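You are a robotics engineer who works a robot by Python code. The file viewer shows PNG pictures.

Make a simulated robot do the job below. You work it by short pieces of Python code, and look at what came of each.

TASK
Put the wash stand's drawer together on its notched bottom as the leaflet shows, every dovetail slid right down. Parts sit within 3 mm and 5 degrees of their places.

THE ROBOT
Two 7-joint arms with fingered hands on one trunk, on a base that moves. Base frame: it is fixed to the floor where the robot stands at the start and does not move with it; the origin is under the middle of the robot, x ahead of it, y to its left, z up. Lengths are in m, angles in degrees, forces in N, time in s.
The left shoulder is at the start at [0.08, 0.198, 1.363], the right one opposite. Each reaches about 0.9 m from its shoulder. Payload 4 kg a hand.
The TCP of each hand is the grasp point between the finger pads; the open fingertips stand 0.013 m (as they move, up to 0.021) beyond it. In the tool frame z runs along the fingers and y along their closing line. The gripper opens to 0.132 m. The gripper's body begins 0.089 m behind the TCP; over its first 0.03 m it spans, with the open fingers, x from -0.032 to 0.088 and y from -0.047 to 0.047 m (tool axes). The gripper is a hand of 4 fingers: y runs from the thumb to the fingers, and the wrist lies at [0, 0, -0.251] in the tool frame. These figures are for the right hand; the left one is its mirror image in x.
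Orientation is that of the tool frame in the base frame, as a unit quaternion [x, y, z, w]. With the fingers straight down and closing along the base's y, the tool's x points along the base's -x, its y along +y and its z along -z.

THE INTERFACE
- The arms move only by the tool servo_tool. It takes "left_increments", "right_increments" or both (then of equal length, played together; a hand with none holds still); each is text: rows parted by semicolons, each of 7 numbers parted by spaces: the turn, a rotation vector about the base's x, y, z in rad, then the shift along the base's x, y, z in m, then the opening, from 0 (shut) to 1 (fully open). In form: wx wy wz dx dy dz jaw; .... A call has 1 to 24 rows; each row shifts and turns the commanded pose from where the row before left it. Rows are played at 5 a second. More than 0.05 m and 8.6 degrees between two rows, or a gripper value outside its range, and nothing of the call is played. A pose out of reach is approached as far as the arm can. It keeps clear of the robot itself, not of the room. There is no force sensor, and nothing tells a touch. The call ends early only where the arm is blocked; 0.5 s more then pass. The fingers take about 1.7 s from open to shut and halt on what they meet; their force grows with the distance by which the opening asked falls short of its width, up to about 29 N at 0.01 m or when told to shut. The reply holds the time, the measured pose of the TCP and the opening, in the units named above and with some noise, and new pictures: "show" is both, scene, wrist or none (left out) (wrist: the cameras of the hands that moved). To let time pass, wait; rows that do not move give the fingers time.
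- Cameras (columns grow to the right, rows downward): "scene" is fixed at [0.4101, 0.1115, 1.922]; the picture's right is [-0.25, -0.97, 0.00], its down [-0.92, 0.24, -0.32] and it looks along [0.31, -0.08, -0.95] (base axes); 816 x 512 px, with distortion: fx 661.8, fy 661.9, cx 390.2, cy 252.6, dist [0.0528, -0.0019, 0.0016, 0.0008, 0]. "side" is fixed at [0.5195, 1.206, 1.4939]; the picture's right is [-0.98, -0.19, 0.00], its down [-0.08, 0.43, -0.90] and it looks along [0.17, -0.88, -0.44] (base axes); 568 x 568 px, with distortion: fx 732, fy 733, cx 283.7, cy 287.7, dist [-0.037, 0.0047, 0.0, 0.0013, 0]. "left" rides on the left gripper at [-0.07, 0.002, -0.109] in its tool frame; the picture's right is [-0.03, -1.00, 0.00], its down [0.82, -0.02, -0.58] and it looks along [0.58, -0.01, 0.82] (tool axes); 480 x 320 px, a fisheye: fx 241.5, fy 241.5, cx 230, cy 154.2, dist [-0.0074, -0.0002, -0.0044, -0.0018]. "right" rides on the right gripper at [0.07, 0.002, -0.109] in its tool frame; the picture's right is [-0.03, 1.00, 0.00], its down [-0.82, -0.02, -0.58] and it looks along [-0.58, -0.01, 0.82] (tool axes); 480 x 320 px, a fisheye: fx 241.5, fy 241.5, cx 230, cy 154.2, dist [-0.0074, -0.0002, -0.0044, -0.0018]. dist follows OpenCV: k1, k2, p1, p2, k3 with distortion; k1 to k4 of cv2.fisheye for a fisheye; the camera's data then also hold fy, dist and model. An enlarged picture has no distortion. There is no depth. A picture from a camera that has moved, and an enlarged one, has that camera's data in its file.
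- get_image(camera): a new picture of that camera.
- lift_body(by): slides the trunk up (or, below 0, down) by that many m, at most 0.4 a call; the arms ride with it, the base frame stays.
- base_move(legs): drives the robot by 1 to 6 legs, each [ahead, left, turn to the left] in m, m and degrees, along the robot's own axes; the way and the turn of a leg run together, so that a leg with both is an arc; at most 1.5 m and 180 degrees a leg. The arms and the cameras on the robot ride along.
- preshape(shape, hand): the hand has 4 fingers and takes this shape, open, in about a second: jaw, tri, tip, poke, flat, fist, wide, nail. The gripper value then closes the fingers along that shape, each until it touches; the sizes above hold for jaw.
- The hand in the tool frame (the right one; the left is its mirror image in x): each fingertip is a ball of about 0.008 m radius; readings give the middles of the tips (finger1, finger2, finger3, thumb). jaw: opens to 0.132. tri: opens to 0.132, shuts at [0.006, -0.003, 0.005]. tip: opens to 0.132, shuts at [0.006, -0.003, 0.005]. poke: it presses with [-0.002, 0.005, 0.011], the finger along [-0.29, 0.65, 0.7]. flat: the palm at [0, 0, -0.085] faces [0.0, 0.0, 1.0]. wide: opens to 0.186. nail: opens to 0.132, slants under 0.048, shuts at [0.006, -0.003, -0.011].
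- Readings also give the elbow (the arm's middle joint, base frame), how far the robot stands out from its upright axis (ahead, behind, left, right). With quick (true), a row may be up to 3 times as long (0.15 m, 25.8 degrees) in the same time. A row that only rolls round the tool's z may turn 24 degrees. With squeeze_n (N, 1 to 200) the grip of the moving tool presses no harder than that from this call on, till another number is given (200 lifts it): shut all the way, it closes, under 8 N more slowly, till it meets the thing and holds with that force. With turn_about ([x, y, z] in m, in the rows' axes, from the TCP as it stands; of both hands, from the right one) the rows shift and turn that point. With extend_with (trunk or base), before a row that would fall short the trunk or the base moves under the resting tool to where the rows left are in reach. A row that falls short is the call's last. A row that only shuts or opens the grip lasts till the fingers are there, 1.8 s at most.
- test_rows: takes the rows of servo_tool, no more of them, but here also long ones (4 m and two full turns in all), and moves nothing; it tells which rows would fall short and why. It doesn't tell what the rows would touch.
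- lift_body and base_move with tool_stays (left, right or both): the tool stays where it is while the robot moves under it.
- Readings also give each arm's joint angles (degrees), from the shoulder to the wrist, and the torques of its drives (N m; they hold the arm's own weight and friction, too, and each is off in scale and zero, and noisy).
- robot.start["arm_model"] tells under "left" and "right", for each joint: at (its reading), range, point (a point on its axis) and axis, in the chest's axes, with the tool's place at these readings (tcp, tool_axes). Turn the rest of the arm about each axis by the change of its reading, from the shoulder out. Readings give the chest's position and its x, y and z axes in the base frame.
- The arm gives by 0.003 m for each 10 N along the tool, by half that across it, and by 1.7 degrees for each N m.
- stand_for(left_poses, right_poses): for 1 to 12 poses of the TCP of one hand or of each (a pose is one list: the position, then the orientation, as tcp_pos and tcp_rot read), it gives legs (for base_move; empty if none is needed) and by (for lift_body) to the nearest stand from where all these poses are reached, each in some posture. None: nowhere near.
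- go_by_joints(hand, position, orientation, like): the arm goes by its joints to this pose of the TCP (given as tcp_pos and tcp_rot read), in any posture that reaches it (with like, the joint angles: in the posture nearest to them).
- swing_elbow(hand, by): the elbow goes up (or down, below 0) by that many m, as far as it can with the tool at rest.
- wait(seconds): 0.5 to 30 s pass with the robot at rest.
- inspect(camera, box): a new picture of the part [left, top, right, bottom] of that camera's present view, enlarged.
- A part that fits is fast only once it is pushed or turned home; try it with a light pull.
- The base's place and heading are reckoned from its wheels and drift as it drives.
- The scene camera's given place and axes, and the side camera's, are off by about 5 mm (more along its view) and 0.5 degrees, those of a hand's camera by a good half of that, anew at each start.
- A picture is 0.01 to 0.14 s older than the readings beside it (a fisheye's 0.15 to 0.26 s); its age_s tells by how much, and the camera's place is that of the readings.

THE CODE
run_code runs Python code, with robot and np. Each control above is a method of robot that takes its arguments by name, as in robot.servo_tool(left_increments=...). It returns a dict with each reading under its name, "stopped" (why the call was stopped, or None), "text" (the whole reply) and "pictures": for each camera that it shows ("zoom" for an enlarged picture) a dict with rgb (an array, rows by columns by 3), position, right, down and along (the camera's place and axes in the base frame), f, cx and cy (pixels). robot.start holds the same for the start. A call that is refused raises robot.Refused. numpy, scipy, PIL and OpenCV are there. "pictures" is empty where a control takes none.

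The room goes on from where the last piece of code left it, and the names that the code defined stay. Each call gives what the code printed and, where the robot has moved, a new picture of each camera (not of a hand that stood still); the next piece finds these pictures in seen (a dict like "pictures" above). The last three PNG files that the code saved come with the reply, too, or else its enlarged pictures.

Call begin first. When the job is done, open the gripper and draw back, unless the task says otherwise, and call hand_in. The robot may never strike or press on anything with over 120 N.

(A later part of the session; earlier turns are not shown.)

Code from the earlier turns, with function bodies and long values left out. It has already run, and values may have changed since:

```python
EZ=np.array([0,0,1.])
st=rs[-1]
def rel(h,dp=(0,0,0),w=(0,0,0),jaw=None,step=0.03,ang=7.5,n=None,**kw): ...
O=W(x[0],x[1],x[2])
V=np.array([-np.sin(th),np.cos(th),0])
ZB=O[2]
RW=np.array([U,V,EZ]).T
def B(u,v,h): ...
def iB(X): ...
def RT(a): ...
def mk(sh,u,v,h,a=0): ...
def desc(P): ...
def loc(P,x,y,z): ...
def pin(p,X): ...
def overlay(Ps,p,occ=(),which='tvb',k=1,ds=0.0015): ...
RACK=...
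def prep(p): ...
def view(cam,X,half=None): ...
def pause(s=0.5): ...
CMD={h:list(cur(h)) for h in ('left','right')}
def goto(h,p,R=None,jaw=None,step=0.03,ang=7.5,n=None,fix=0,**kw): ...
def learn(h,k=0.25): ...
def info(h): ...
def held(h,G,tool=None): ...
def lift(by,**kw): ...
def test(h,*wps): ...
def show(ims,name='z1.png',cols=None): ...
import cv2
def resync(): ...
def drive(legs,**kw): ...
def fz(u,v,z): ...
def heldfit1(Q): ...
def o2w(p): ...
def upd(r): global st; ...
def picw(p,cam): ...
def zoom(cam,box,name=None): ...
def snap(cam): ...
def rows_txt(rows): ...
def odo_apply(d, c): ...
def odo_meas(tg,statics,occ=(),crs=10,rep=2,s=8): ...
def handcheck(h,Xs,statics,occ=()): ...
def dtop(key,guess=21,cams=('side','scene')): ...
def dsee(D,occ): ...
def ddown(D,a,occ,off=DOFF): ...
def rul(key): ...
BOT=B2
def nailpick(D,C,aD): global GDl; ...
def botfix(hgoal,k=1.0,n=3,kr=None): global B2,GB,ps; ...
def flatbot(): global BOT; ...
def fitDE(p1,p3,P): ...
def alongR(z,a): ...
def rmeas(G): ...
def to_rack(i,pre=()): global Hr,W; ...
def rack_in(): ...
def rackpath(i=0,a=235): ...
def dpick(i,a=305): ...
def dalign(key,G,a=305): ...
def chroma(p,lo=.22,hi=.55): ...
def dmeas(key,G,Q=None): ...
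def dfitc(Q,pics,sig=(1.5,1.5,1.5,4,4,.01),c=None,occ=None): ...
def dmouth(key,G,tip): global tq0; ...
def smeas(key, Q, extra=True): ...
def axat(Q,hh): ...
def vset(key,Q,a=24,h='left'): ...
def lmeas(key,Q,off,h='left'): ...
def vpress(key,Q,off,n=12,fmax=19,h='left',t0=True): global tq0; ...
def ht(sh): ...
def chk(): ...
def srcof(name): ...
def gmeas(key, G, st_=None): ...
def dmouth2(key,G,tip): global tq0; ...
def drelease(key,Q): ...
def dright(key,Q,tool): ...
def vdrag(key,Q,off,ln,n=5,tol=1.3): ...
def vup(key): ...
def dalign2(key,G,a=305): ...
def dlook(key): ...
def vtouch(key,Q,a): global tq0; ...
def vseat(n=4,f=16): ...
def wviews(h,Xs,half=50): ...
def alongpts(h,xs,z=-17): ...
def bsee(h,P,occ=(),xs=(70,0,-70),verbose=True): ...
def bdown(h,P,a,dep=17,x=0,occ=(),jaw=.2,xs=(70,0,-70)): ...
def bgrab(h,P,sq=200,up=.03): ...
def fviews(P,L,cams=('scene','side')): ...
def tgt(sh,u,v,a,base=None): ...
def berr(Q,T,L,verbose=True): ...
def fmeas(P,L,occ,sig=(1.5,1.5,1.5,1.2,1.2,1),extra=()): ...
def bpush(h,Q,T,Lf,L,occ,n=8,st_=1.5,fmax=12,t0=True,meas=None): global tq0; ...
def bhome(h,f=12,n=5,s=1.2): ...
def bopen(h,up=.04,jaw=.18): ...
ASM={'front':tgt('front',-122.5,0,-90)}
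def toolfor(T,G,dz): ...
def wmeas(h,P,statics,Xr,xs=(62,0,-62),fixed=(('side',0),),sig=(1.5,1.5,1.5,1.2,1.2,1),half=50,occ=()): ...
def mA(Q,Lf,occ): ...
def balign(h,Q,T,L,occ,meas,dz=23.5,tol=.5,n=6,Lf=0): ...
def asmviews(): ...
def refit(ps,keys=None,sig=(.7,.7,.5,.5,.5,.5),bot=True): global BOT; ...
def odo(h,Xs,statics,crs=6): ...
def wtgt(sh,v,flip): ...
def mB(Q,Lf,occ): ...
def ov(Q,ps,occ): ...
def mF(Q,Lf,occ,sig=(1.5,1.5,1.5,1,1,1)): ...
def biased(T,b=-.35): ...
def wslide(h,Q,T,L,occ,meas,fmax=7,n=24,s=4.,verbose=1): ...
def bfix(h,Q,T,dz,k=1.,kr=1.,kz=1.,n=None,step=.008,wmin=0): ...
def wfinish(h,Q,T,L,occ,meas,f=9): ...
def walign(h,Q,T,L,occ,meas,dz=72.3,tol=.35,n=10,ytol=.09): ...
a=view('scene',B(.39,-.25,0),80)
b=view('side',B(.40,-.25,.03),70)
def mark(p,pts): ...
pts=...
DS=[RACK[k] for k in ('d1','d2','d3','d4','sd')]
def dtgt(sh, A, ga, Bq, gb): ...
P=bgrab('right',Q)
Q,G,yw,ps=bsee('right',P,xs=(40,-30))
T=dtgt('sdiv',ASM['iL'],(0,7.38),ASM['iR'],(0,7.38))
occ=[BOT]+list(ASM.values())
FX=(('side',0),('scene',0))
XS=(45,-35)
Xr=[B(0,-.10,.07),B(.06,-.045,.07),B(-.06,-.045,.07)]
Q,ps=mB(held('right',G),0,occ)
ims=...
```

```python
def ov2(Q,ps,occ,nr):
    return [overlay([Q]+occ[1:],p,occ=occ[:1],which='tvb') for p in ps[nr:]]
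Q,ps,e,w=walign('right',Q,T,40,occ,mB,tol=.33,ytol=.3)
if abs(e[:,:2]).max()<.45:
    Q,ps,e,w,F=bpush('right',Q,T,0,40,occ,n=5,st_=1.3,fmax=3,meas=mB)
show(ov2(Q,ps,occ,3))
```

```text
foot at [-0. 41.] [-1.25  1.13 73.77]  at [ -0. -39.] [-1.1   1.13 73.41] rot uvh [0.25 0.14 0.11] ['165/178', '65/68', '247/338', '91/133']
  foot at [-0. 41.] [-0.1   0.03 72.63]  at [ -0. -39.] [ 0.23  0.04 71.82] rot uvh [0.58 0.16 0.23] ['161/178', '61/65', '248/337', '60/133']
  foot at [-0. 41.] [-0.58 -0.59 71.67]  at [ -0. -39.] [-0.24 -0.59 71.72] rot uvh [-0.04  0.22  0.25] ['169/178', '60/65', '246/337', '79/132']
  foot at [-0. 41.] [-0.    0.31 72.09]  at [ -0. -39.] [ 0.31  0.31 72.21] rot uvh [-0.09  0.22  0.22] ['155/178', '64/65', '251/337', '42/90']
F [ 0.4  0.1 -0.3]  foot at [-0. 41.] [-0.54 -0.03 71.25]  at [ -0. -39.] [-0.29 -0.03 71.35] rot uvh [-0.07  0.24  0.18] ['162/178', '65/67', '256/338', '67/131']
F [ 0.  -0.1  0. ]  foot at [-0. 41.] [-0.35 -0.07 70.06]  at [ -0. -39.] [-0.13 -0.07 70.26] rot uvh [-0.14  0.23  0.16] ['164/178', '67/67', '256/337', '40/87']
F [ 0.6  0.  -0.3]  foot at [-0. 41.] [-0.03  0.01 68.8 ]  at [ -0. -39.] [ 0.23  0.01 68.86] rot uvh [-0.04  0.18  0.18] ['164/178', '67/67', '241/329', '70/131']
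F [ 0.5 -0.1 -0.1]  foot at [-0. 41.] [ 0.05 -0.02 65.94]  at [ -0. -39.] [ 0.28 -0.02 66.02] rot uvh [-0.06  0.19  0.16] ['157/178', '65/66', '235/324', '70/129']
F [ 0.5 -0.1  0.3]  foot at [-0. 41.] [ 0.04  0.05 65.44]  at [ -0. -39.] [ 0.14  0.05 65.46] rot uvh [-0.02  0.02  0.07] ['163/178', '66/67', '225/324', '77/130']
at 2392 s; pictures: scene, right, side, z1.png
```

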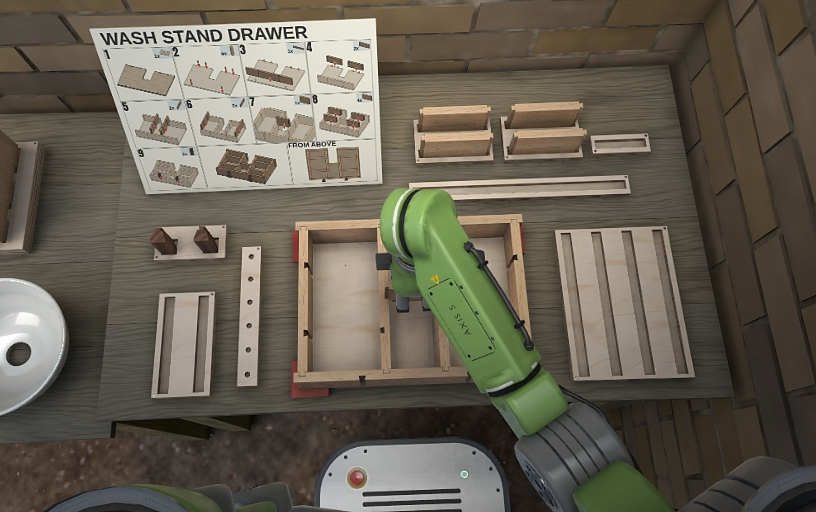

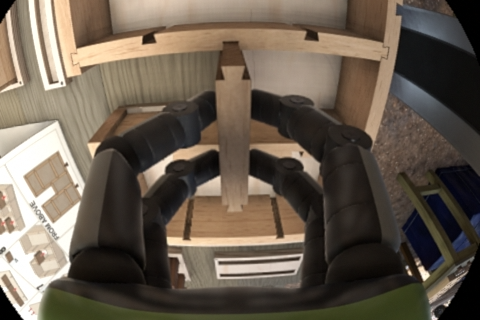

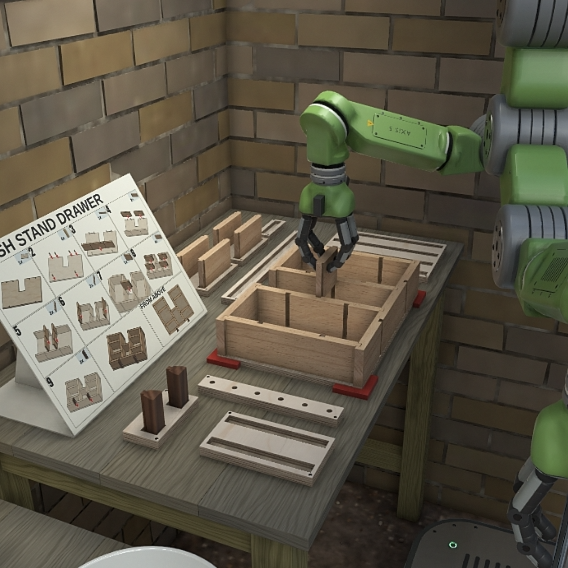

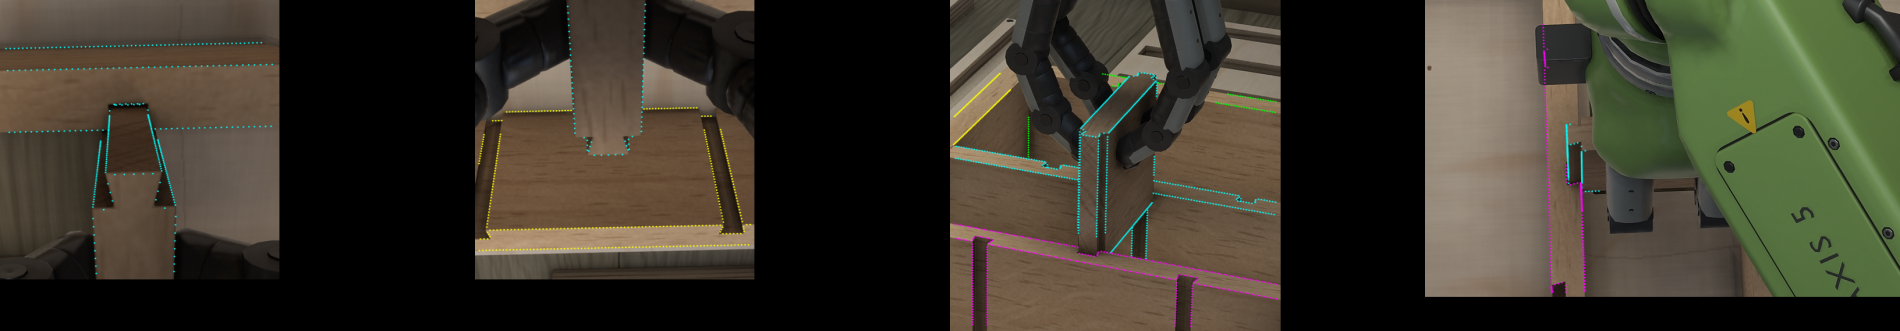

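```python
Q,ps,e,w,F=wslide('right',Q,T,40,occ,mB)
if e[:,2].mean()<.8:
    Q,ps,ok=wfinish('right',Q,T,40,occ,mB);ASM['sd']=Q
show(ov2(Q,ps,occ,3))
```

```text
F [ 0.  -0.4  0.1] [-0.01  0.01 60.75] [ 0.27  0.01 60.66] rot [0.07 0.44 0.2 ]
F [ 1.1 -0.1  0.4] [-0.1   0.08 57.3 ] [-0.    0.08 57.51] rot [-0.15 -0.04  0.07]
F [ 0.9 -0.4  0.6] [-0.12  0.15 53.54] [ 0.02  0.15 53.64] rot [-0.07  0.15  0.1 ]
F [ 0.8 -0.4  0.9] [-0.02 -0.05 48.74] [ 0.09 -0.05 48.75] rot [-0.01  0.03  0.08]
F [ 0.7 -0.2  0.9] [-0.14  0.22 46.09] [ 0.23  0.22 46.04] rot [0.03 0.01 0.26]
F [ 0.2 -0.6  1.2] [-0.1   0.11 41.73] [ 0.17  0.11 41.81] rot [-0.06  0.09  0.19]
F [ 1.5  0.1 -0.5] [-0.03  0.18 37.21] [ 0.29  0.19 37.71] rot [-0.36  0.17  0.23]
F [ 0.6 -0.4  0.6] [-0.1   0.29 33.46] [ 0.15  0.3  33.91] rot [-0.32  0.02  0.18]
F [-0.2 -0.9  1.3] [-0.07 -0.04 29.31] [ 0.05 -0.04 29.46] rot [-0.11  0.13  0.08]
F [-0.8 -0.2  1.3] [-0.13  0.15 26.78] [ 0.03  0.15 26.88] rot [-0.07  0.23  0.11]
F [1.3 1.7 1.7] [ 0.14 -0.17 22.14] [ 0.19 -0.17 21.99] rot [ 0.11 -0.22  0.03]
F [-1.6  0.3  1.6] [ 0.34 -0.02 18.68] [ 0.57 -0.02 18.35] rot [ 0.23 -0.22  0.16]
F [-1.8 -1.2  2.1] [ 0.24  0.14 14.56] [ 0.24  0.14 14.85] rot [-0.21 -0.02  0.  ]
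F [ 0.2 -0.7  1.1] [ 0.18  0.23 10.36] [ 0.27  0.23 10.47] rot [-0.07 -0.03  0.06]
F [ 0.2 -0.7  1.7] [0.3  0.26 6.66] [0.51 0.26 6.63] rot [ 0.02 -0.23  0.15]
F [ 0.8 -3.   1.9] [0.25 0.4  2.73] [0.63 0.4  2.8 ] rot [-0.05 -0.39  0.27]
F [ 1.  -0.8  2.1] [0.34 0.35 0.86] [0.7  0.35 0.88] rot [-0.01 -0.43  0.26]
F [-0.7 -0.4  3.4] [ 0.71  0.33 -0.06] [1.01 0.33 0.16] rot [-0.15 -0.76  0.22]
F [-0.2 -0.4  5.3]
F [-0.3 -0.3  5.2]
F [-0.7 -2.   9.6]
  foot at [-0. 41.] [ 0.62 -0.27  0.05]  at [ -0. -39.] [ 0.79 -0.27  0.05] rot uvh [-0.   -0.69  0.12] ['28/31', '61/62', '116/128', '47/72']
[-1.2881 -0.4243  3.2516]
at 2427 s; pictures: scene, right, side, z1.png
```

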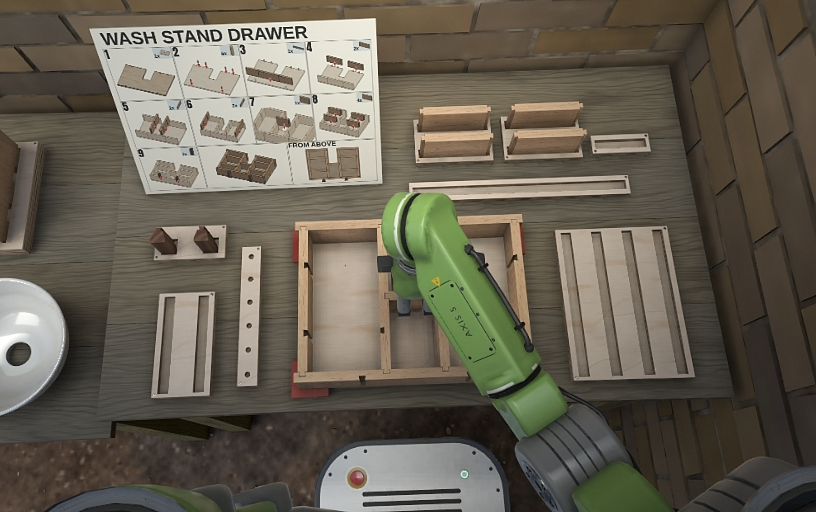

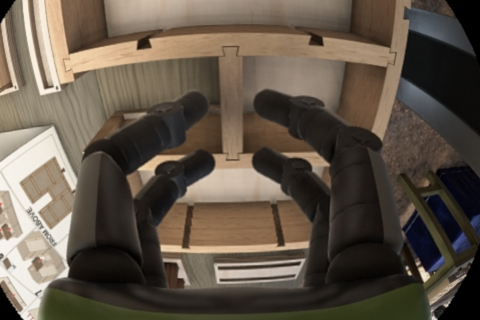

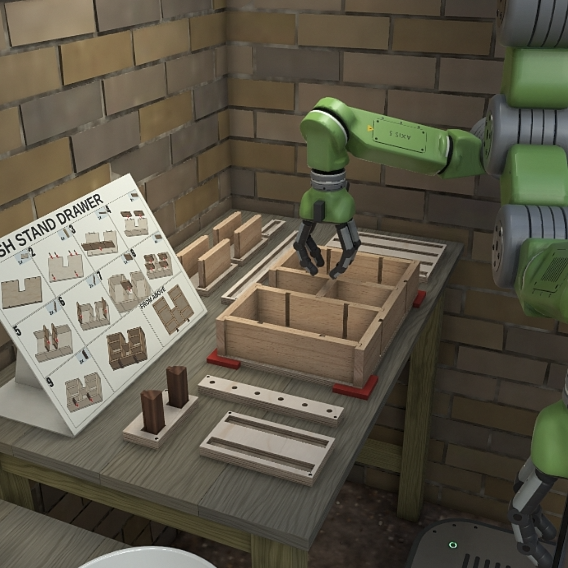

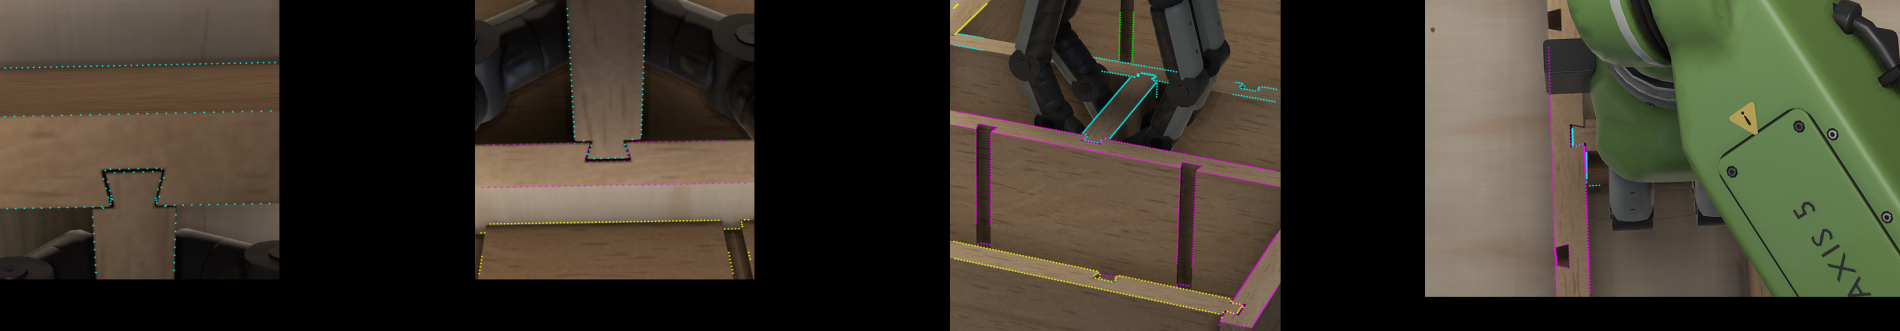

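```python
LEFT=['d1','d2','d3','d4']
def dfetch(key):
    goto('right',CMD['right'][0]*[1,1,0]+[0,0,ZB+.135]);goto('right',B(.10,-.30,.15),RT(270));pause()
    ps=asmviews();refit(ps,sig=(.7,.7,.5,.3,.3,.5))
    goto('right',B(.12,-.22,.16),RT(270));dx=-.312-iB(np.array(st['chest position']))[0]
    lift(1.385-st['chest position'][2]);drive([[dx,0,0]])
    P=RACK[key];c=iB(P['t']);goto('right',B(c[0]-.03,c[1],.125),RT(270));pause()
    odo('right',[P['t']+V*.05,P['t']-V*.05,B(.12,-.15,.07)],[RACK[k] for k in LEFT]+list(ASM.values()),crs=4)
    LEFT.remove(key)
    Q,G,ps=bdown('right',P,270,dep=8,jaw=.17,xs=(55,-45),occ=[RACK[k] for k in LEFT])
    P=bgrab('right',Q);Q,G,yw,ps=bsee('right',P,xs=(55,-45));print(np.round(np.array(st['right_fingertips'])*1000,1).tolist())
    rel('right',EZ*.064,step=.015);goto('right',B(.16,-.17,.15),RT(270),step=.025);pause()
    drive([[-.10,0,0]]);lift(.035)
    return G
def dover(G,u,side):
    global T,occ,FX,XS,Xr
    T=dtgt('div',ASM['iR'],(u,-7.38),ASM['oR'],(u,7.38)) if side<0 else dtgt('div',ASM['oL'],(-u,7.38),ASM['iL'],(-u,-7.38));print(desc(T))
    goto('right',*toolfor(T,G,90),step=.02);goto('right',*toolfor(T,G,78),step=.006);pause();learn('right',.3);info('right')
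    occ=[BOT]+list(ASM.values());FX=(('side',0),('scene',0));XS=(62,-50);c=iB(T['t']);Xr=[B(c[0]+.06,c[1]-.064,.07),B(c[0]-.06,c[1]-.064,.07)]
    Q,ps=mB(held('right',G),0,occ);berr(Q,T,59);print(Q['reg']);return Q,ps
G=dfetch('d3');Q,ps=dover(G,55,-1);show(ov2(Q,ps,occ,0),cols=3)
```

```text
BOT top uvh [-0.26  0.59  0.  ] yaw -0.02 zlean(u,v) 0.00 0.00
front top uvh [-122.32    0.69   69.7 ] yaw -89.95 zlean(u,v) 0.33 -0.06 [2029 2378]
bL top uvh [122.52 109.18  70.09] yaw -90.12 zlean(u,v) -0.06 0.07 [653 692]
bR top uvh [ 122.62 -108.33   70.07] yaw -89.82 zlean(u,v) -0.07 -0.01 [680 750]
iR top uvh [  0.05 -44.29  70.11] yaw -0.08 zlean(u,v) 0.01 0.02 [1357 1422]
iL top uvh [-0.24 45.64 70.08] yaw 179.92 zlean(u,v) -0.00 0.40 [2021 2078]
oR top uvh [   0.42 -171.84   70.08] yaw -0.05 zlean(u,v) 0.01 0.07 [1452 1514]
oL top uvh [  0.25 173.05  70.1 ] yaw 179.91 zlean(u,v) 0.00 0.15 [1571 1628]
sd top uvh [-0.02  0.27 70.12] yaw -89.74 zlean(u,v) -0.15 0.02 [467 586]
trunk 1.3853
base [0.3578, 0.0763, -12.0] [-0.3123 -0.0006  0.5555] out [0.596, 0.275, 0.656, 0.312]
seems moved [ 0.66  1.55 -0.18] [0.009 0.009 0.054] ['18/18', '25/29', '71/76', '30/30']
  top in tool [ 0.18  0.61 21.98] yaw -0.09 ['79/79', '90/99']
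  top in tool [-0.88  0.14 -7.84] yaw -0.06 ['57/57', '95/96']
right uvh [ 279.5 -252.8   56.5] yaw 269.97 lean 0.07 0.09 err [ 0.8 -2.2  0.4] [ 0.06 -0.05 -0.1 ] w 0.0231 q [5.7, 17.5, 36.1, 40.1, 142.2, 114.5, -43.6] chest 1.3849
w 0.0124 [[17.6, 12.3, 4.8], [-17.9, 12.5, 3.7], [-17.2, -11.5, 3.7], [19.3, -11.6, 4.3]]
F [ 0.8 -0.1 -0.3]
  top in tool [-0.74  0.21 -9.41] yaw 0.63 ['55/56', '92/97']
[[17.6, 12.3, 4.8], [-17.9, 12.5, 3.7], [-17.2, -11.5, 3.7], [19.3, -11.6, 4.3]]
base [0.2628, 0.0923, -12.3] [-0.4085 -0.0029  0.5558] out [0.537, 0.275, 0.656, 0.275]
trunk 1.4198
gap 112.77 [ 55.04 -51.74  70.11] [  55.43 -164.51   70.06]
top uvh [  55.24 -108.12   70.  ] yaw -89.80 zlean(u,v) 0.00 0.00
right uvh [  54.6 -107.5  139.7] yaw 270.95 lean 0.03 0.41 err [-0.6  0.9  0.8] [ 0.09 -0.06  0.08] w 0.0125 q [-13.3, -16.8, 60.5, 64.1, 128.3, 137.6, -39.7] chest 1.4198
  foot at [ 55. -49.] [ 0.02  3.7  79.31]  at [  55. -167.] [ 0.48  3.7  78.83] rot uvh [ 0.24 -0.7   0.22] ['188/189', '68/79', '306/411', '170/208']
['22/22', '121/122', '61/64', '80/80', '120/120', '52/52', '57/61', '126/138', '95/98', '28/35']
at 2463 s; pictures: scene, right, left, side, z1.png
```

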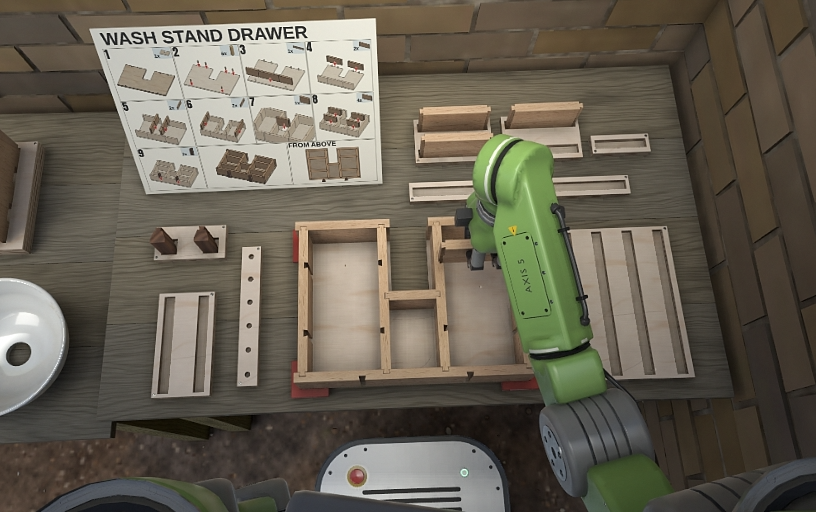

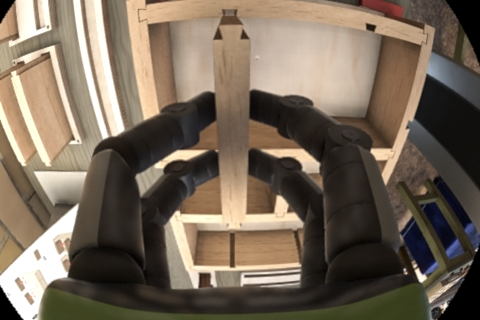

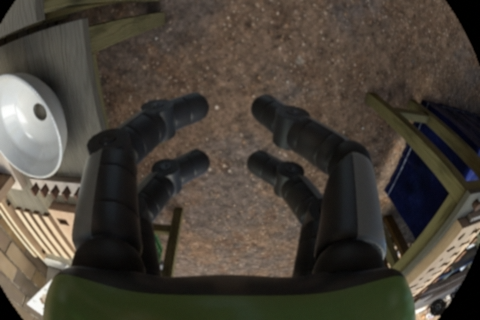

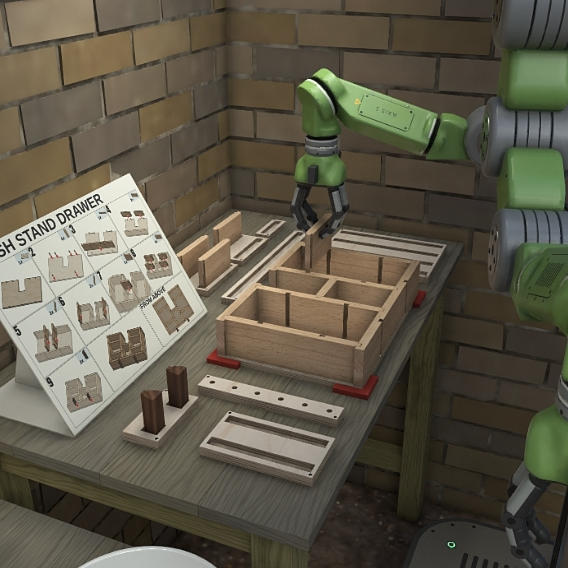

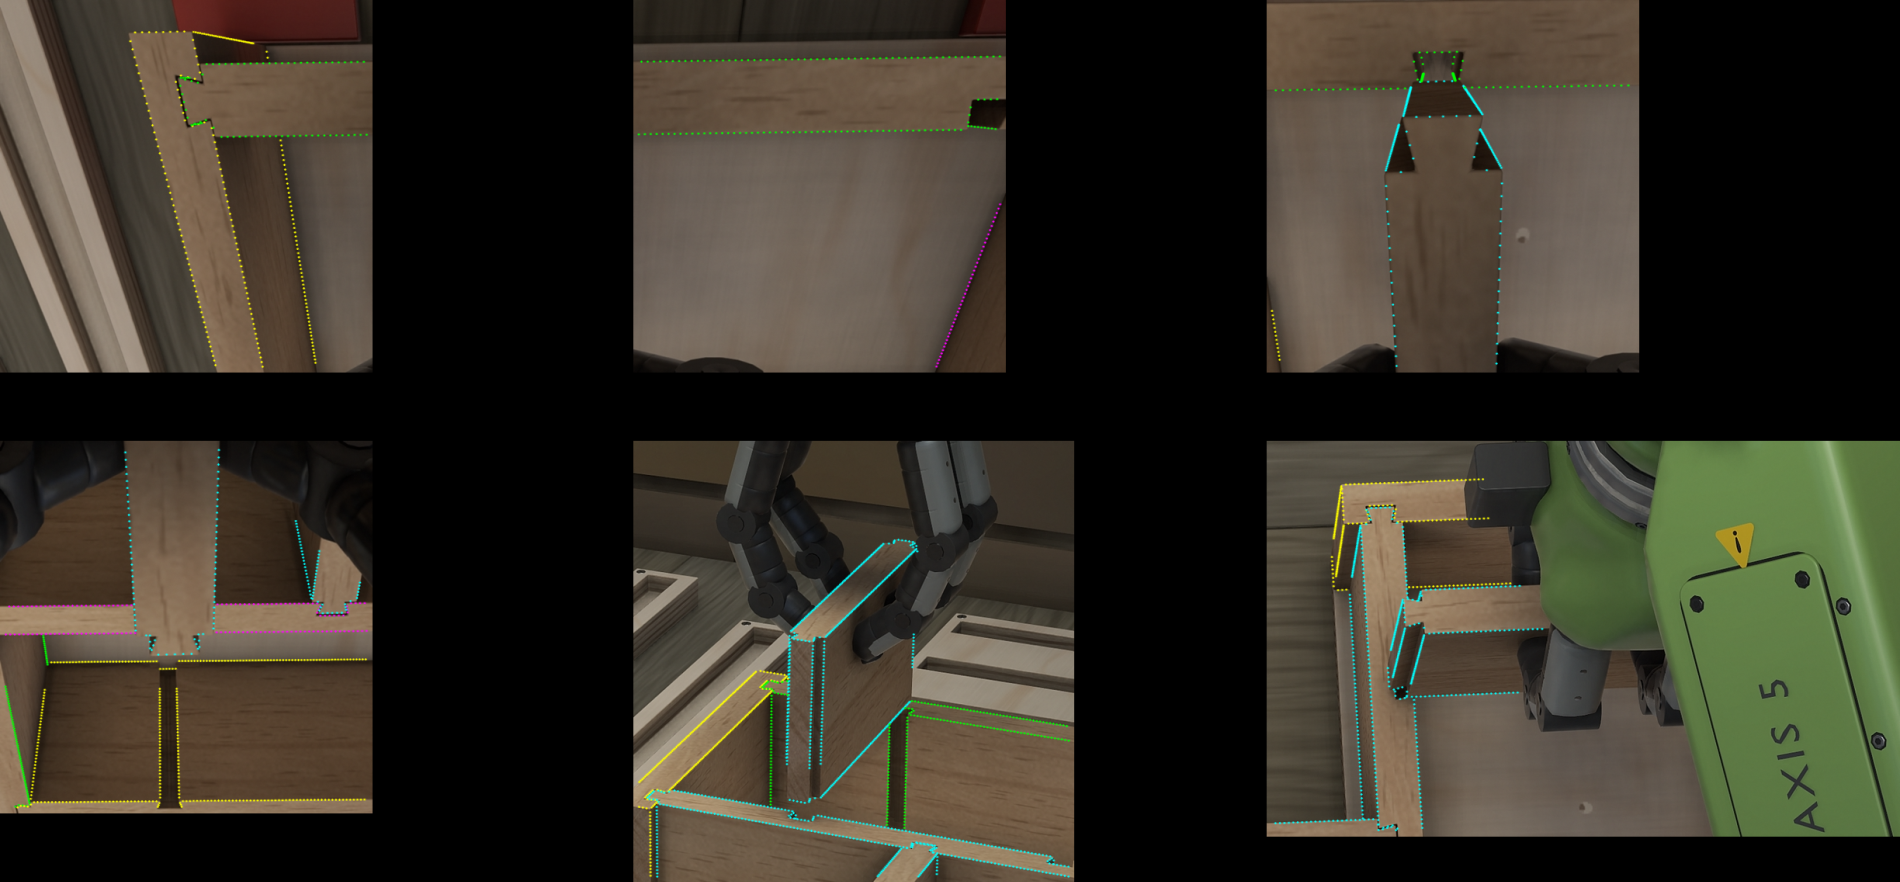

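```python
def odoh(h,Xs,statics,P):
    resync();d,ps=odo_meas([(h,X) for X in Xs],statics,occ=[P],rep=1,crs=5);odo_apply(d,O)
def dstart(Q,L=59):
    Q,ps,e,w=walign('right',Q,T,L,occ,mB,tol=.33,ytol=.2)
    if abs(e[:,:2]).max()<.45:
        Q,ps,e,w,F=bpush('right',Q,T,0,L,occ,n=5,st_=1.3,fmax=3,meas=mB)
    return Q,ps,e
odoh('right',Xr,occ,Q)
Q,ps=mB(Q,0,occ);berr(Q,T,59)
Q,ps,e=dstart(Q);show(ov2(Q,ps,occ,2))
```

```text
seems moved [-0.53 -1.81 -0.42] [-0.01   0.009  0.161] ['22/22', '122/122', '57/64', '80/80', '119/120']
  foot at [ 55. -49.] [ 0.05  3.52 79.37]  at [  55. -167.] [ 0.46  3.52 78.91] rot uvh [ 0.23 -0.72  0.2 ] ['174/187', '79/80', '311/409', '166/205']
  foot at [ 55. -49.] [ 0.41 -0.01 73.71]  at [  55. -167.] [ 0.16 -0.02 73.97] rot uvh [-0.12 -0.43 -0.12] ['182/186', '80/81', '324/399', '114/207']
  foot at [ 55. -49.] [ 1.14  0.41 71.58]  at [  55. -167.] [ 0.36  0.41 71.99] rot uvh [-0.2   0.02 -0.38] ['174/187', '77/79', '320/402', '169/206']
  foot at [ 55. -49.] [-0.51 -0.3  71.21]  at [  55. -167.] [-0.37 -0.3  71.82] rot uvh [-0.3   0.14  0.07] ['95/188', '61/75', '292/409', '167/206']
  foot at [ 55. -49.] [ 0.02 -0.31 71.59]  at [  55. -167.] [ 0.23 -0.31 72.12] rot uvh [-0.26  0.11  0.1 ] ['162/186', '77/77', '331/409', '134/205']
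F [ 1.9  1.4 -1.5]  foot at [ 55. -49.] [-0.22  0.14 71.05]  at [  55. -167.] [-0.02  0.15 71.61] rot uvh [-0.27  0.07  0.1 ] ['175/186', '79/79', '327/410', '154/206']
F [ 2.   1.6 -1.6]  foot at [ 55. -49.] [-0.2   0.67 69.8 ]  at [  55. -167.] [ 0.67  0.67 70.16] rot uvh [-0.18  0.14  0.42] ['165/187', '79/79', '326/404', '168/209']
F [ 0.7  0.5 -0. ]  foot at [ 55. -49.] [ 0.04  0.35 67.97]  at [  55. -167.] [ 0.11  0.35 68.39] rot uvh [-0.2   0.04  0.04] ['168/185', '74/78', '323/398', '168/203']
F [ 1.4  0.1 -0.3]  foot at [ 55. -49.] [ 0.05  0.24 66.46]  at [  55. -167.] [ 0.1   0.24 66.92] rot uvh [-0.22 -0.04  0.03] ['164/185', '77/80', '313/386', '159/203']
F [ 0.  -0.2  0.3]  foot at [ 55. -49.] [ 0.16 -0.29 65.24]  at [  55. -167.] [ 0.23 -0.29 65.48] rot uvh [-0.11  0.03  0.03] ['159/186', '74/79', '313/395', '173/203']
at 2477 s; pictures: scene, right, side, z1.png
```

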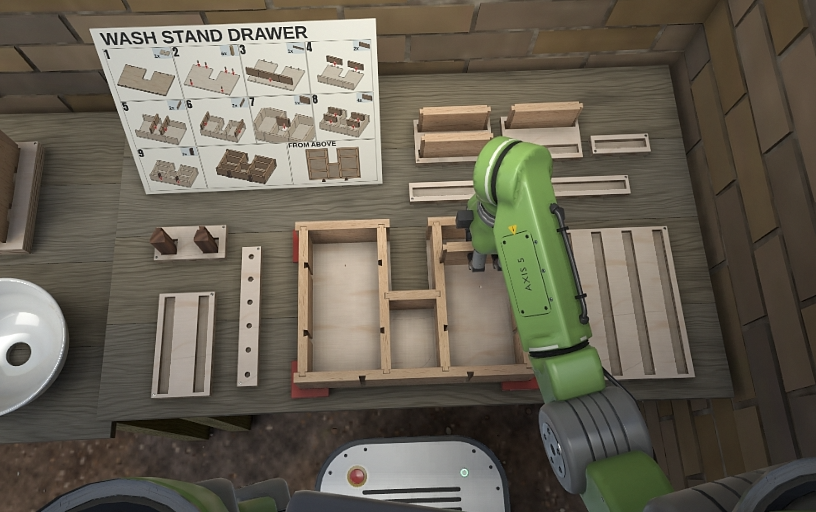

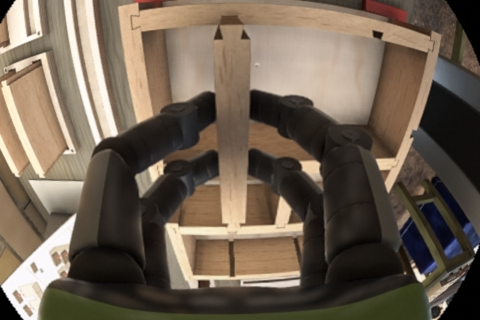

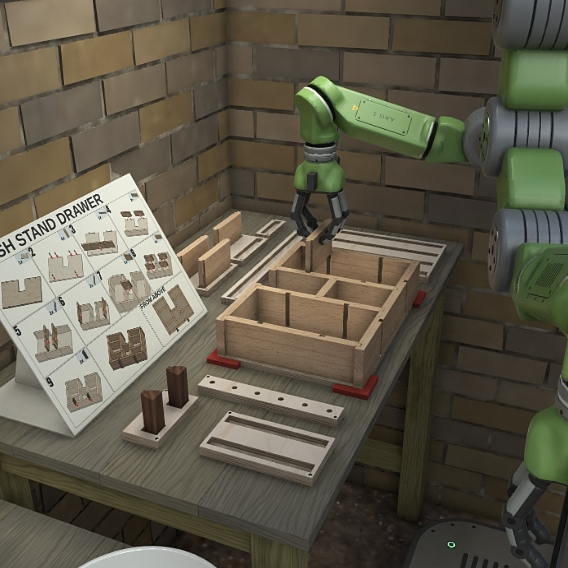

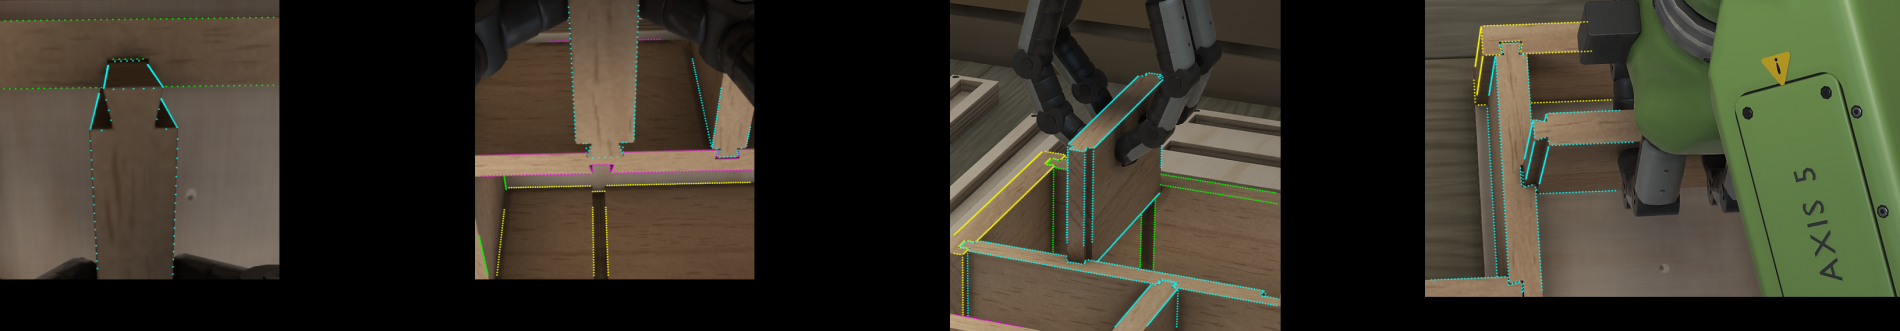

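```python
def dend(Q,name,L=59):
    Q,ps,e,w,F=wslide('right',Q,T,L,occ,mB);assert e[:,2].mean()<.8
    Q,ps,ok=wfinish('right',Q,T,L,occ,mB);assert ok;ASM[name]=Q;return ov2(Q,ps,occ,2)
def dover(G,u,side):
    global T,occ,FX,XS,Xr
    T=dtgt('div',ASM['iR'],(u,-7.38),ASM['oR'],(u,7.38)) if side<0 else dtgt('div',ASM['oL'],(-u,7.38),ASM['iL'],(-u,-7.38));print(desc(T))
    goto('right',*toolfor(T,G,90),step=.02);goto('right',*toolfor(T,G,79),step=.006);pause()
    occ=[BOT]+list(ASM.values());FX=(('side',0),('scene',0));XS=(62,-50);c=iB(T['t']);Xr=[B(c[0]+.06,c[1]-.064,.07),B(c[0]-.06,c[1]-.064,.07)]
    odoh('right',Xr+[B(c[0]+.03,c[1]+.064,.07)],occ,held('right',G));info('right')
    Q,ps=mB(held('right',G),0,occ);berr(Q,T,59);print(Q['reg']);return Q,ps
i0=dend(Q,'dRB')
G=dfetch('d4');Q,ps=dover(G,-55,-1);show(i0+ov2(Q,ps,occ,2),cols=4)
```

```text
F [1.1 0.2 0.1] [ 0.07  0.2  61.67] [ 0.14  0.2  61.95] rot [-0.13 -0.22  0.03]
F [-0.6  0.1 -0.2] [ 0.1   0.11 57.75] [-0.01  0.11 58.71] rot [-0.47  0.46 -0.06]
F [0.1 0.8 0.5] [ 0.18 -0.32 53.18] [ 0.18 -0.32 53.37] rot [-0.09  0.1  -0.  ]
F [ 0.9  0.3 -0.1] [ 0.15 -0.29 49.76] [ 0.06 -0.29 50.2 ] rot [-0.21 -0.17 -0.04]
F [ 1.6  0.4 -0.3] [ 0.12  0.21 46.51] [ 0.12  0.21 46.92] rot [-0.2 -0.3  0. ]
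F [1.2 0.2 0.2] [ 0.11  0.22 42.59] [ 0.15  0.22 42.92] rot [-0.16 -0.3   0.02]
F [1.6 1.3 0.2] [ 0.19 -0.29 38.78] [-0.   -0.29 38.79] rot [-0.   -0.32 -0.09]
F [0.4 0.5 0.7] [ 0.17 -0.31 34.51] [ 0.23 -0.31 34.51] rot [ 0.   -0.2   0.03]
F [-0.5 -0.7  1.1] [ 0.16 -0.32 29.56] [ 0.17 -0.31 29.8 ] rot [-0.12 -0.21  0.01]
F [-2.6 -0.5  1.5] [ 0.11 -0.15 26.5 ] [ 0.14 -0.15 26.96] rot [-0.22  0.    0.01]
F [-0.2 -0.5  1.7] [ 0.08  0.24 22.65] [ 0.27  0.25 22.93] rot [-0.13 -0.26  0.09]
F [ 1.2 -0.2  1.1] [ 0.    0.3  19.22] [ 0.31  0.3  19.41] rot [-0.09 -0.26  0.15]
F [ 0.9 -0.   1. ] [-0.03  0.34 14.16] [ 0.19  0.34 14.33] rot [-0.08 -0.22  0.11]
F [ 0.6 -0.4  1.4] [-0.03  0.3  10.44] [ 0.24  0.31 10.61] rot [-0.08 -0.19  0.13]
F [ 1.1 -0.4  1.3] [0.07 0.28 6.46] [0.33 0.28 6.65] rot [-0.09 -0.25  0.13]
F [-1.4 -0.2  1. ] [ 0.09 -0.    2.51] [0.22 0.   3.03] rot [-0.25 -0.04  0.07]
F [-2.4 -0.4  1.7] [ 0.21 -0.15  1.27] [ 0.25 -0.14  1.94] rot [-0.33 -0.07  0.02]
F [0.3 1.5 1.2] [ 0.13 -0.16  0.05] [ 0.39 -0.15  0.21] rot [-0.07 -0.11  0.13]
F [0.3 0.5 4.3]
F [0.1 0.1 4.9]
F [-0.8 -2.7  9. ]
F [-1.3 -3.5 11. ]
  foot at [ 55. -49.] [ 0.11 -0.02 -0.11]  at [  55. -167.] [ 0.39 -0.02 -0.  ] rot uvh [-0.05 -0.14  0.14] ['50/65', '75/75', '156/181', '76/90']
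[ 0.1112 -0.5966  3.6748]
BOT top uvh [-0.19  0.55  0.  ] yaw 0.00 zlean(u,v) 0.00 0.00
front top uvh [-122.3     0.7    69.71] yaw -89.94 zlean(u,v) 0.31 -0.06 [2010 2404]
bL top uvh [122.51 109.18  70.09] yaw -90.12 zlean(u,v) -0.06 0.07 [655 693]
bR top uvh [ 122.62 -108.02   70.05] yaw -89.70 zlean(u,v) -0.06 -0.03 [683 751]
iR top uvh [ -0.21 -44.21  70.1 ] yaw 0.02 zlean(u,v) 0.02 0.01 [1326 1379]
iL top uvh [-0.25 45.64 70.08] yaw 179.92 zlean(u,v) -0.00 0.40 [2019 2078]
oR top uvh [   0.53 -171.74   70.09] yaw -0.01 zlean(u,v) 0.01 0.08 [1161 1228]
oL top uvh [  0.24 173.05  70.1 ] yaw 179.92 zlean(u,v) 0.00 0.14 [1569 1628]
sd top uvh [-0.12  0.69 70.1 ] yaw -89.89 zlean(u,v) -0.13 -0.16 [472 585]
dRB top uvh [  55.22 -108.13   70.08] yaw -89.70 zlean(u,v) -0.11 -0.04 [717 867]
trunk 1.3851999999999998
base [0.3554, 0.0753, -11.8] [-0.3134 -0.0009  0.5549] out [0.591, 0.275, 0.656, 0.311]
seems moved [ 0.23 -0.54  0.86] [-0.032  0.087  0.064] ['0/4', '1/20', '29/29', '63/76', '45/47', '66/72', '2/25', '98/103', '52/60']
  top in tool [-0.52 -0.28 21.84] yaw 0.08 ['78/78', '88/99']
  top in tool [-1.06 -0.74 -8.  ] yaw 0.08 ['56/56', '96/96']
  top in tool [ 0.48 -0.51 -8.3 ] yaw 0.07 ['58/59', '92/93']
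  top in tool [ 0.22  0.62 -8.08] yaw 0.07 ['58/58', '93/94']
  top in tool [-0.09 -0.56 -8.55] yaw 0.08 ['57/58', '95/95']
right uvh [ 330.4 -249.    56.8] yaw 269.90 lean 0.02 -0.16 err [-1.6 -0.   0.1] [-0.11 -0.01  0.21] w 0.0217 q [5.0, 38.5, 18.2, 30.2, 146.9, 105.0, -38.3] chest 1.3864
w 0.0101 [[17.8, 13.9, 3.9], [-17.3, 13.6, 4.2], [-17.6, -11.5, 4.3], [18.6, -10.8, 3.5]]
F [-0.3  0.2 -0.4]
  top in tool [ 0.6   1.41 -8.99] yaw 0.63 ['57/58', '90/94']
[[17.8, 13.9, 3.9], [-17.3, 13.6, 4.2], [-17.6, -11.5, 4.3], [18.4, -11.6, 4.5]]
base [0.2569, 0.0925, -12.1] [-0.4132 -0.0002  0.5551] out [0.537, 0.275, 0.656, 0.275]
trunk 1.4202999999999997
gap 112.75 [-55.21 -51.61  70.12] [ -54.47 -164.36   70.09]
top uvh [ -54.84 -107.98   70.  ] yaw -89.63 zlean(u,v) 0.00 0.00
seems moved [0.99 0.13 0.26] [ 0.088  0.032 -0.05 ] ['80/80', '114/120', '69/74', '21/22', '87/120', '54/61', '0/3', '1/25', '3/8']
right uvh [ -55.  -107.1  139.8] yaw 270.94 lean -0.32 -0.04 err [-0.  0.  0.] [-0. -0. -0.] w 0.0103 q [-18.1, -38.9, 63.7, 85.2, 123.9, 142.9, -39.1] chest 1.4202999999999997
  foot at [-55. -49.] [-1.57  1.45 79.  ]  at [ -54. -167.] [-1.07  1.47 77.47] rot uvh [0.74 0.39 0.24] ['182/196', '56/78', '333/411', '148/197']
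['77/80', '120/120', '72/75', '22/22', '86/119', '51/62', '90/96', '149/156', '119/139', '15/20']
at 2558 s; pictures: scene, right, left, side, z1.png
```

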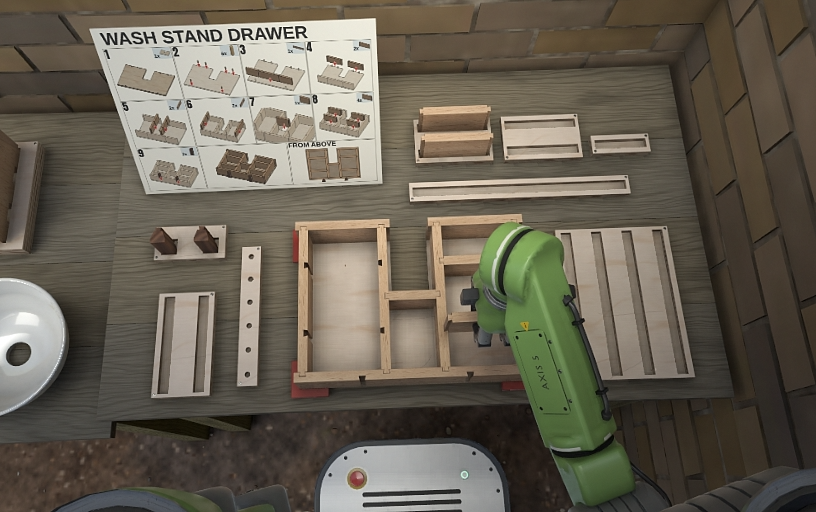

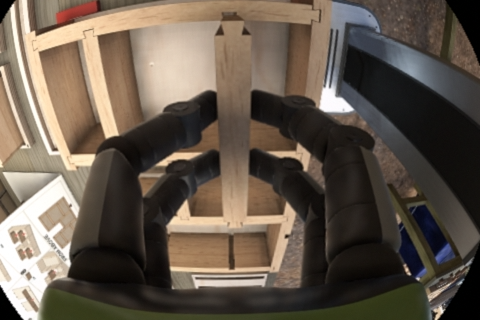

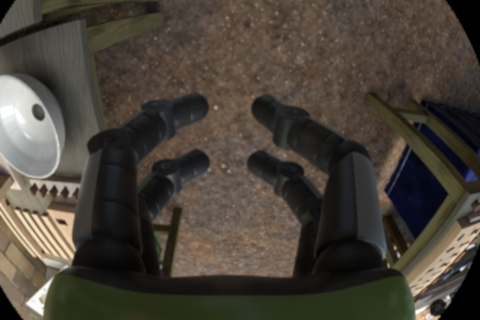

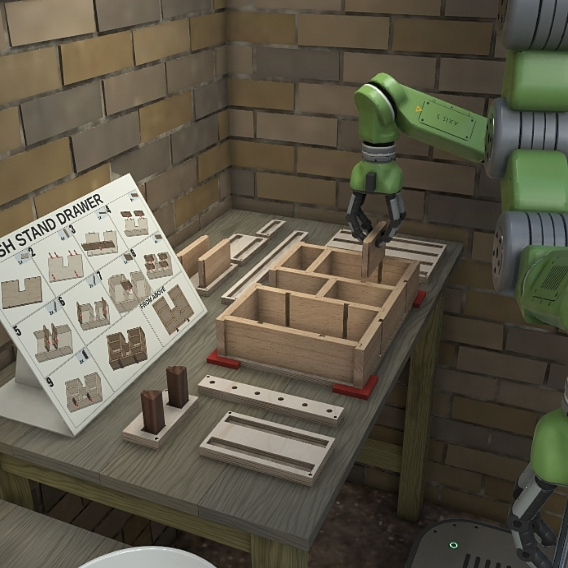

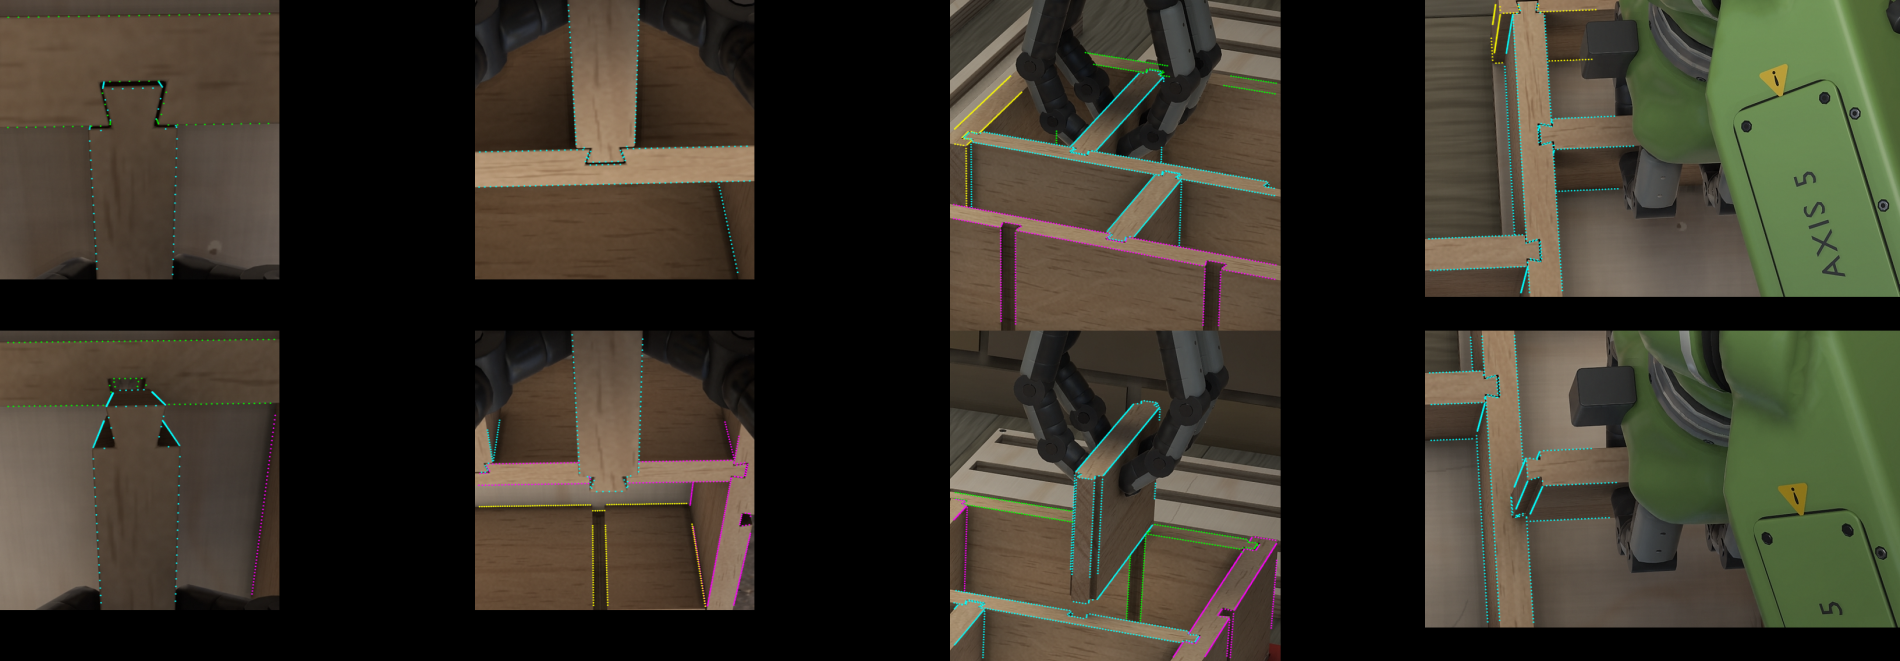

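```python
rel('right',EZ*.008,n=2);drive([[-.05,0,0]],tool_stays='right')
Q,ps=dover(G,-55,-1)
Q,ps,e=dstart(Q);show(ov2(Q,ps,occ,2))
```

```text
base [0.2126, 0.1052, -11.7] [-0.4657  0.0006  0.589 ] out [0.474, 0.275, 0.656, 0.284]
gap 112.75 [-55.21 -51.61  70.12] [ -54.47 -164.36   70.09]
top uvh [ -54.84 -107.98   70.  ] yaw -89.63 zlean(u,v) 0.00 0.00
seems moved [-0.41  0.52  0.7 ] [ 0.09  -0.015 -0.   ] ['81/81', '119/120', '71/77', '22/22', '117/117', '55/62', '0/2', '2/19', '3/3']
right uvh [ -55.  -109.   139.9] yaw 270.94 lean -0.32 -0.04 err [0. 0. 0.] [0. 0. 0.] w 0.0103 q [-15.2, -28.2, 62.4, 75.4, 124.4, 142.3, -41.5] chest 1.4196999999999997
  foot at [-55. -49.] [-1.69 -0.43 78.61]  at [ -54. -167.] [-1.03 -0.41 77.  ] rot uvh [0.78 0.56 0.33] ['173/197', '29/78', '330/412', '156/199']
['80/80', '118/120', '70/75', '22/22', '116/117', '52/62', '86/92', '146/155', '117/139', '11/17']
  foot at [-55. -49.] [-0.69  0.77 73.67]  at [ -54. -167.] [-0.03  0.78 73.33] rot uvh [0.16 0.16 0.32] ['180/198', '29/79', '329/411', '155/195']
  foot at [-55. -49.] [ 0.61  0.85 72.92]  at [ -54. -167.] [ 0.27  0.85 72.64] rot uvh [ 0.14  0.19 -0.16] ['179/198', '26/79', '320/411', '152/194']
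  foot at [-55. -49.] [ 0.04 -0.09 72.42]  at [ -54. -167.] [-0.51 -0.1  72.36] rot uvh [ 0.03  0.17 -0.27] ['187/198', '78/78', '349/412', '149/196']
  foot at [-55. -49.] [ 0.03 -0.03 72.42]  at [ -54. -167.] [-0.43 -0.03 72.26] rot uvh [ 0.08  0.19 -0.22] ['187/198', '68/78', '338/412', '154/196']
  foot at [-55. -49.] [-0.05  0.09 71.82]  at [ -54. -167.] [ 0.74  0.1  71.57] rot uvh [0.12 0.24 0.38] ['173/198', '24/77', '329/411', '156/197']
  foot at [-55. -49.] [ 0.54  0.29 72.95]  at [ -54. -167.] [ 0.11  0.29 72.97] rot uvh [-0.01  0.26 -0.21] ['186/198', '25/79', '332/412', '155/194']
  foot at [-55. -49.] [ 0.54  0.26 72.94]  at [ -54. -167.] [ 0.07  0.25 73.03] rot uvh [-0.04  0.26 -0.23] ['191/198', '59/79', '336/412', '153/194']
  foot at [-55. -49.] [-0.28 -0.71 72.13]  at [ -54. -167.] [ 0.27 -0.7  72.33] rot uvh [-0.1   0.31  0.27] ['179/197', '58/77', '336/411', '151/194']
  foot at [-55. -49.] [-0.3  -0.66 72.15]  at [ -54. -167.] [ 0.31 -0.65 72.28] rot uvh [-0.07  0.32  0.3 ] ['176/198', '25/78', '327/412', '154/195']
  foot at [-55. -49.] [-0.24  1.08 72.14]  at [ -54. -167.] [-0.7   1.08 71.41] rot uvh [ 0.35  0.32 -0.22] ['184/198', '42/78', '329/411', '152/194']
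at 2578 s; pictures: scene, right, left, side, z1.png
```

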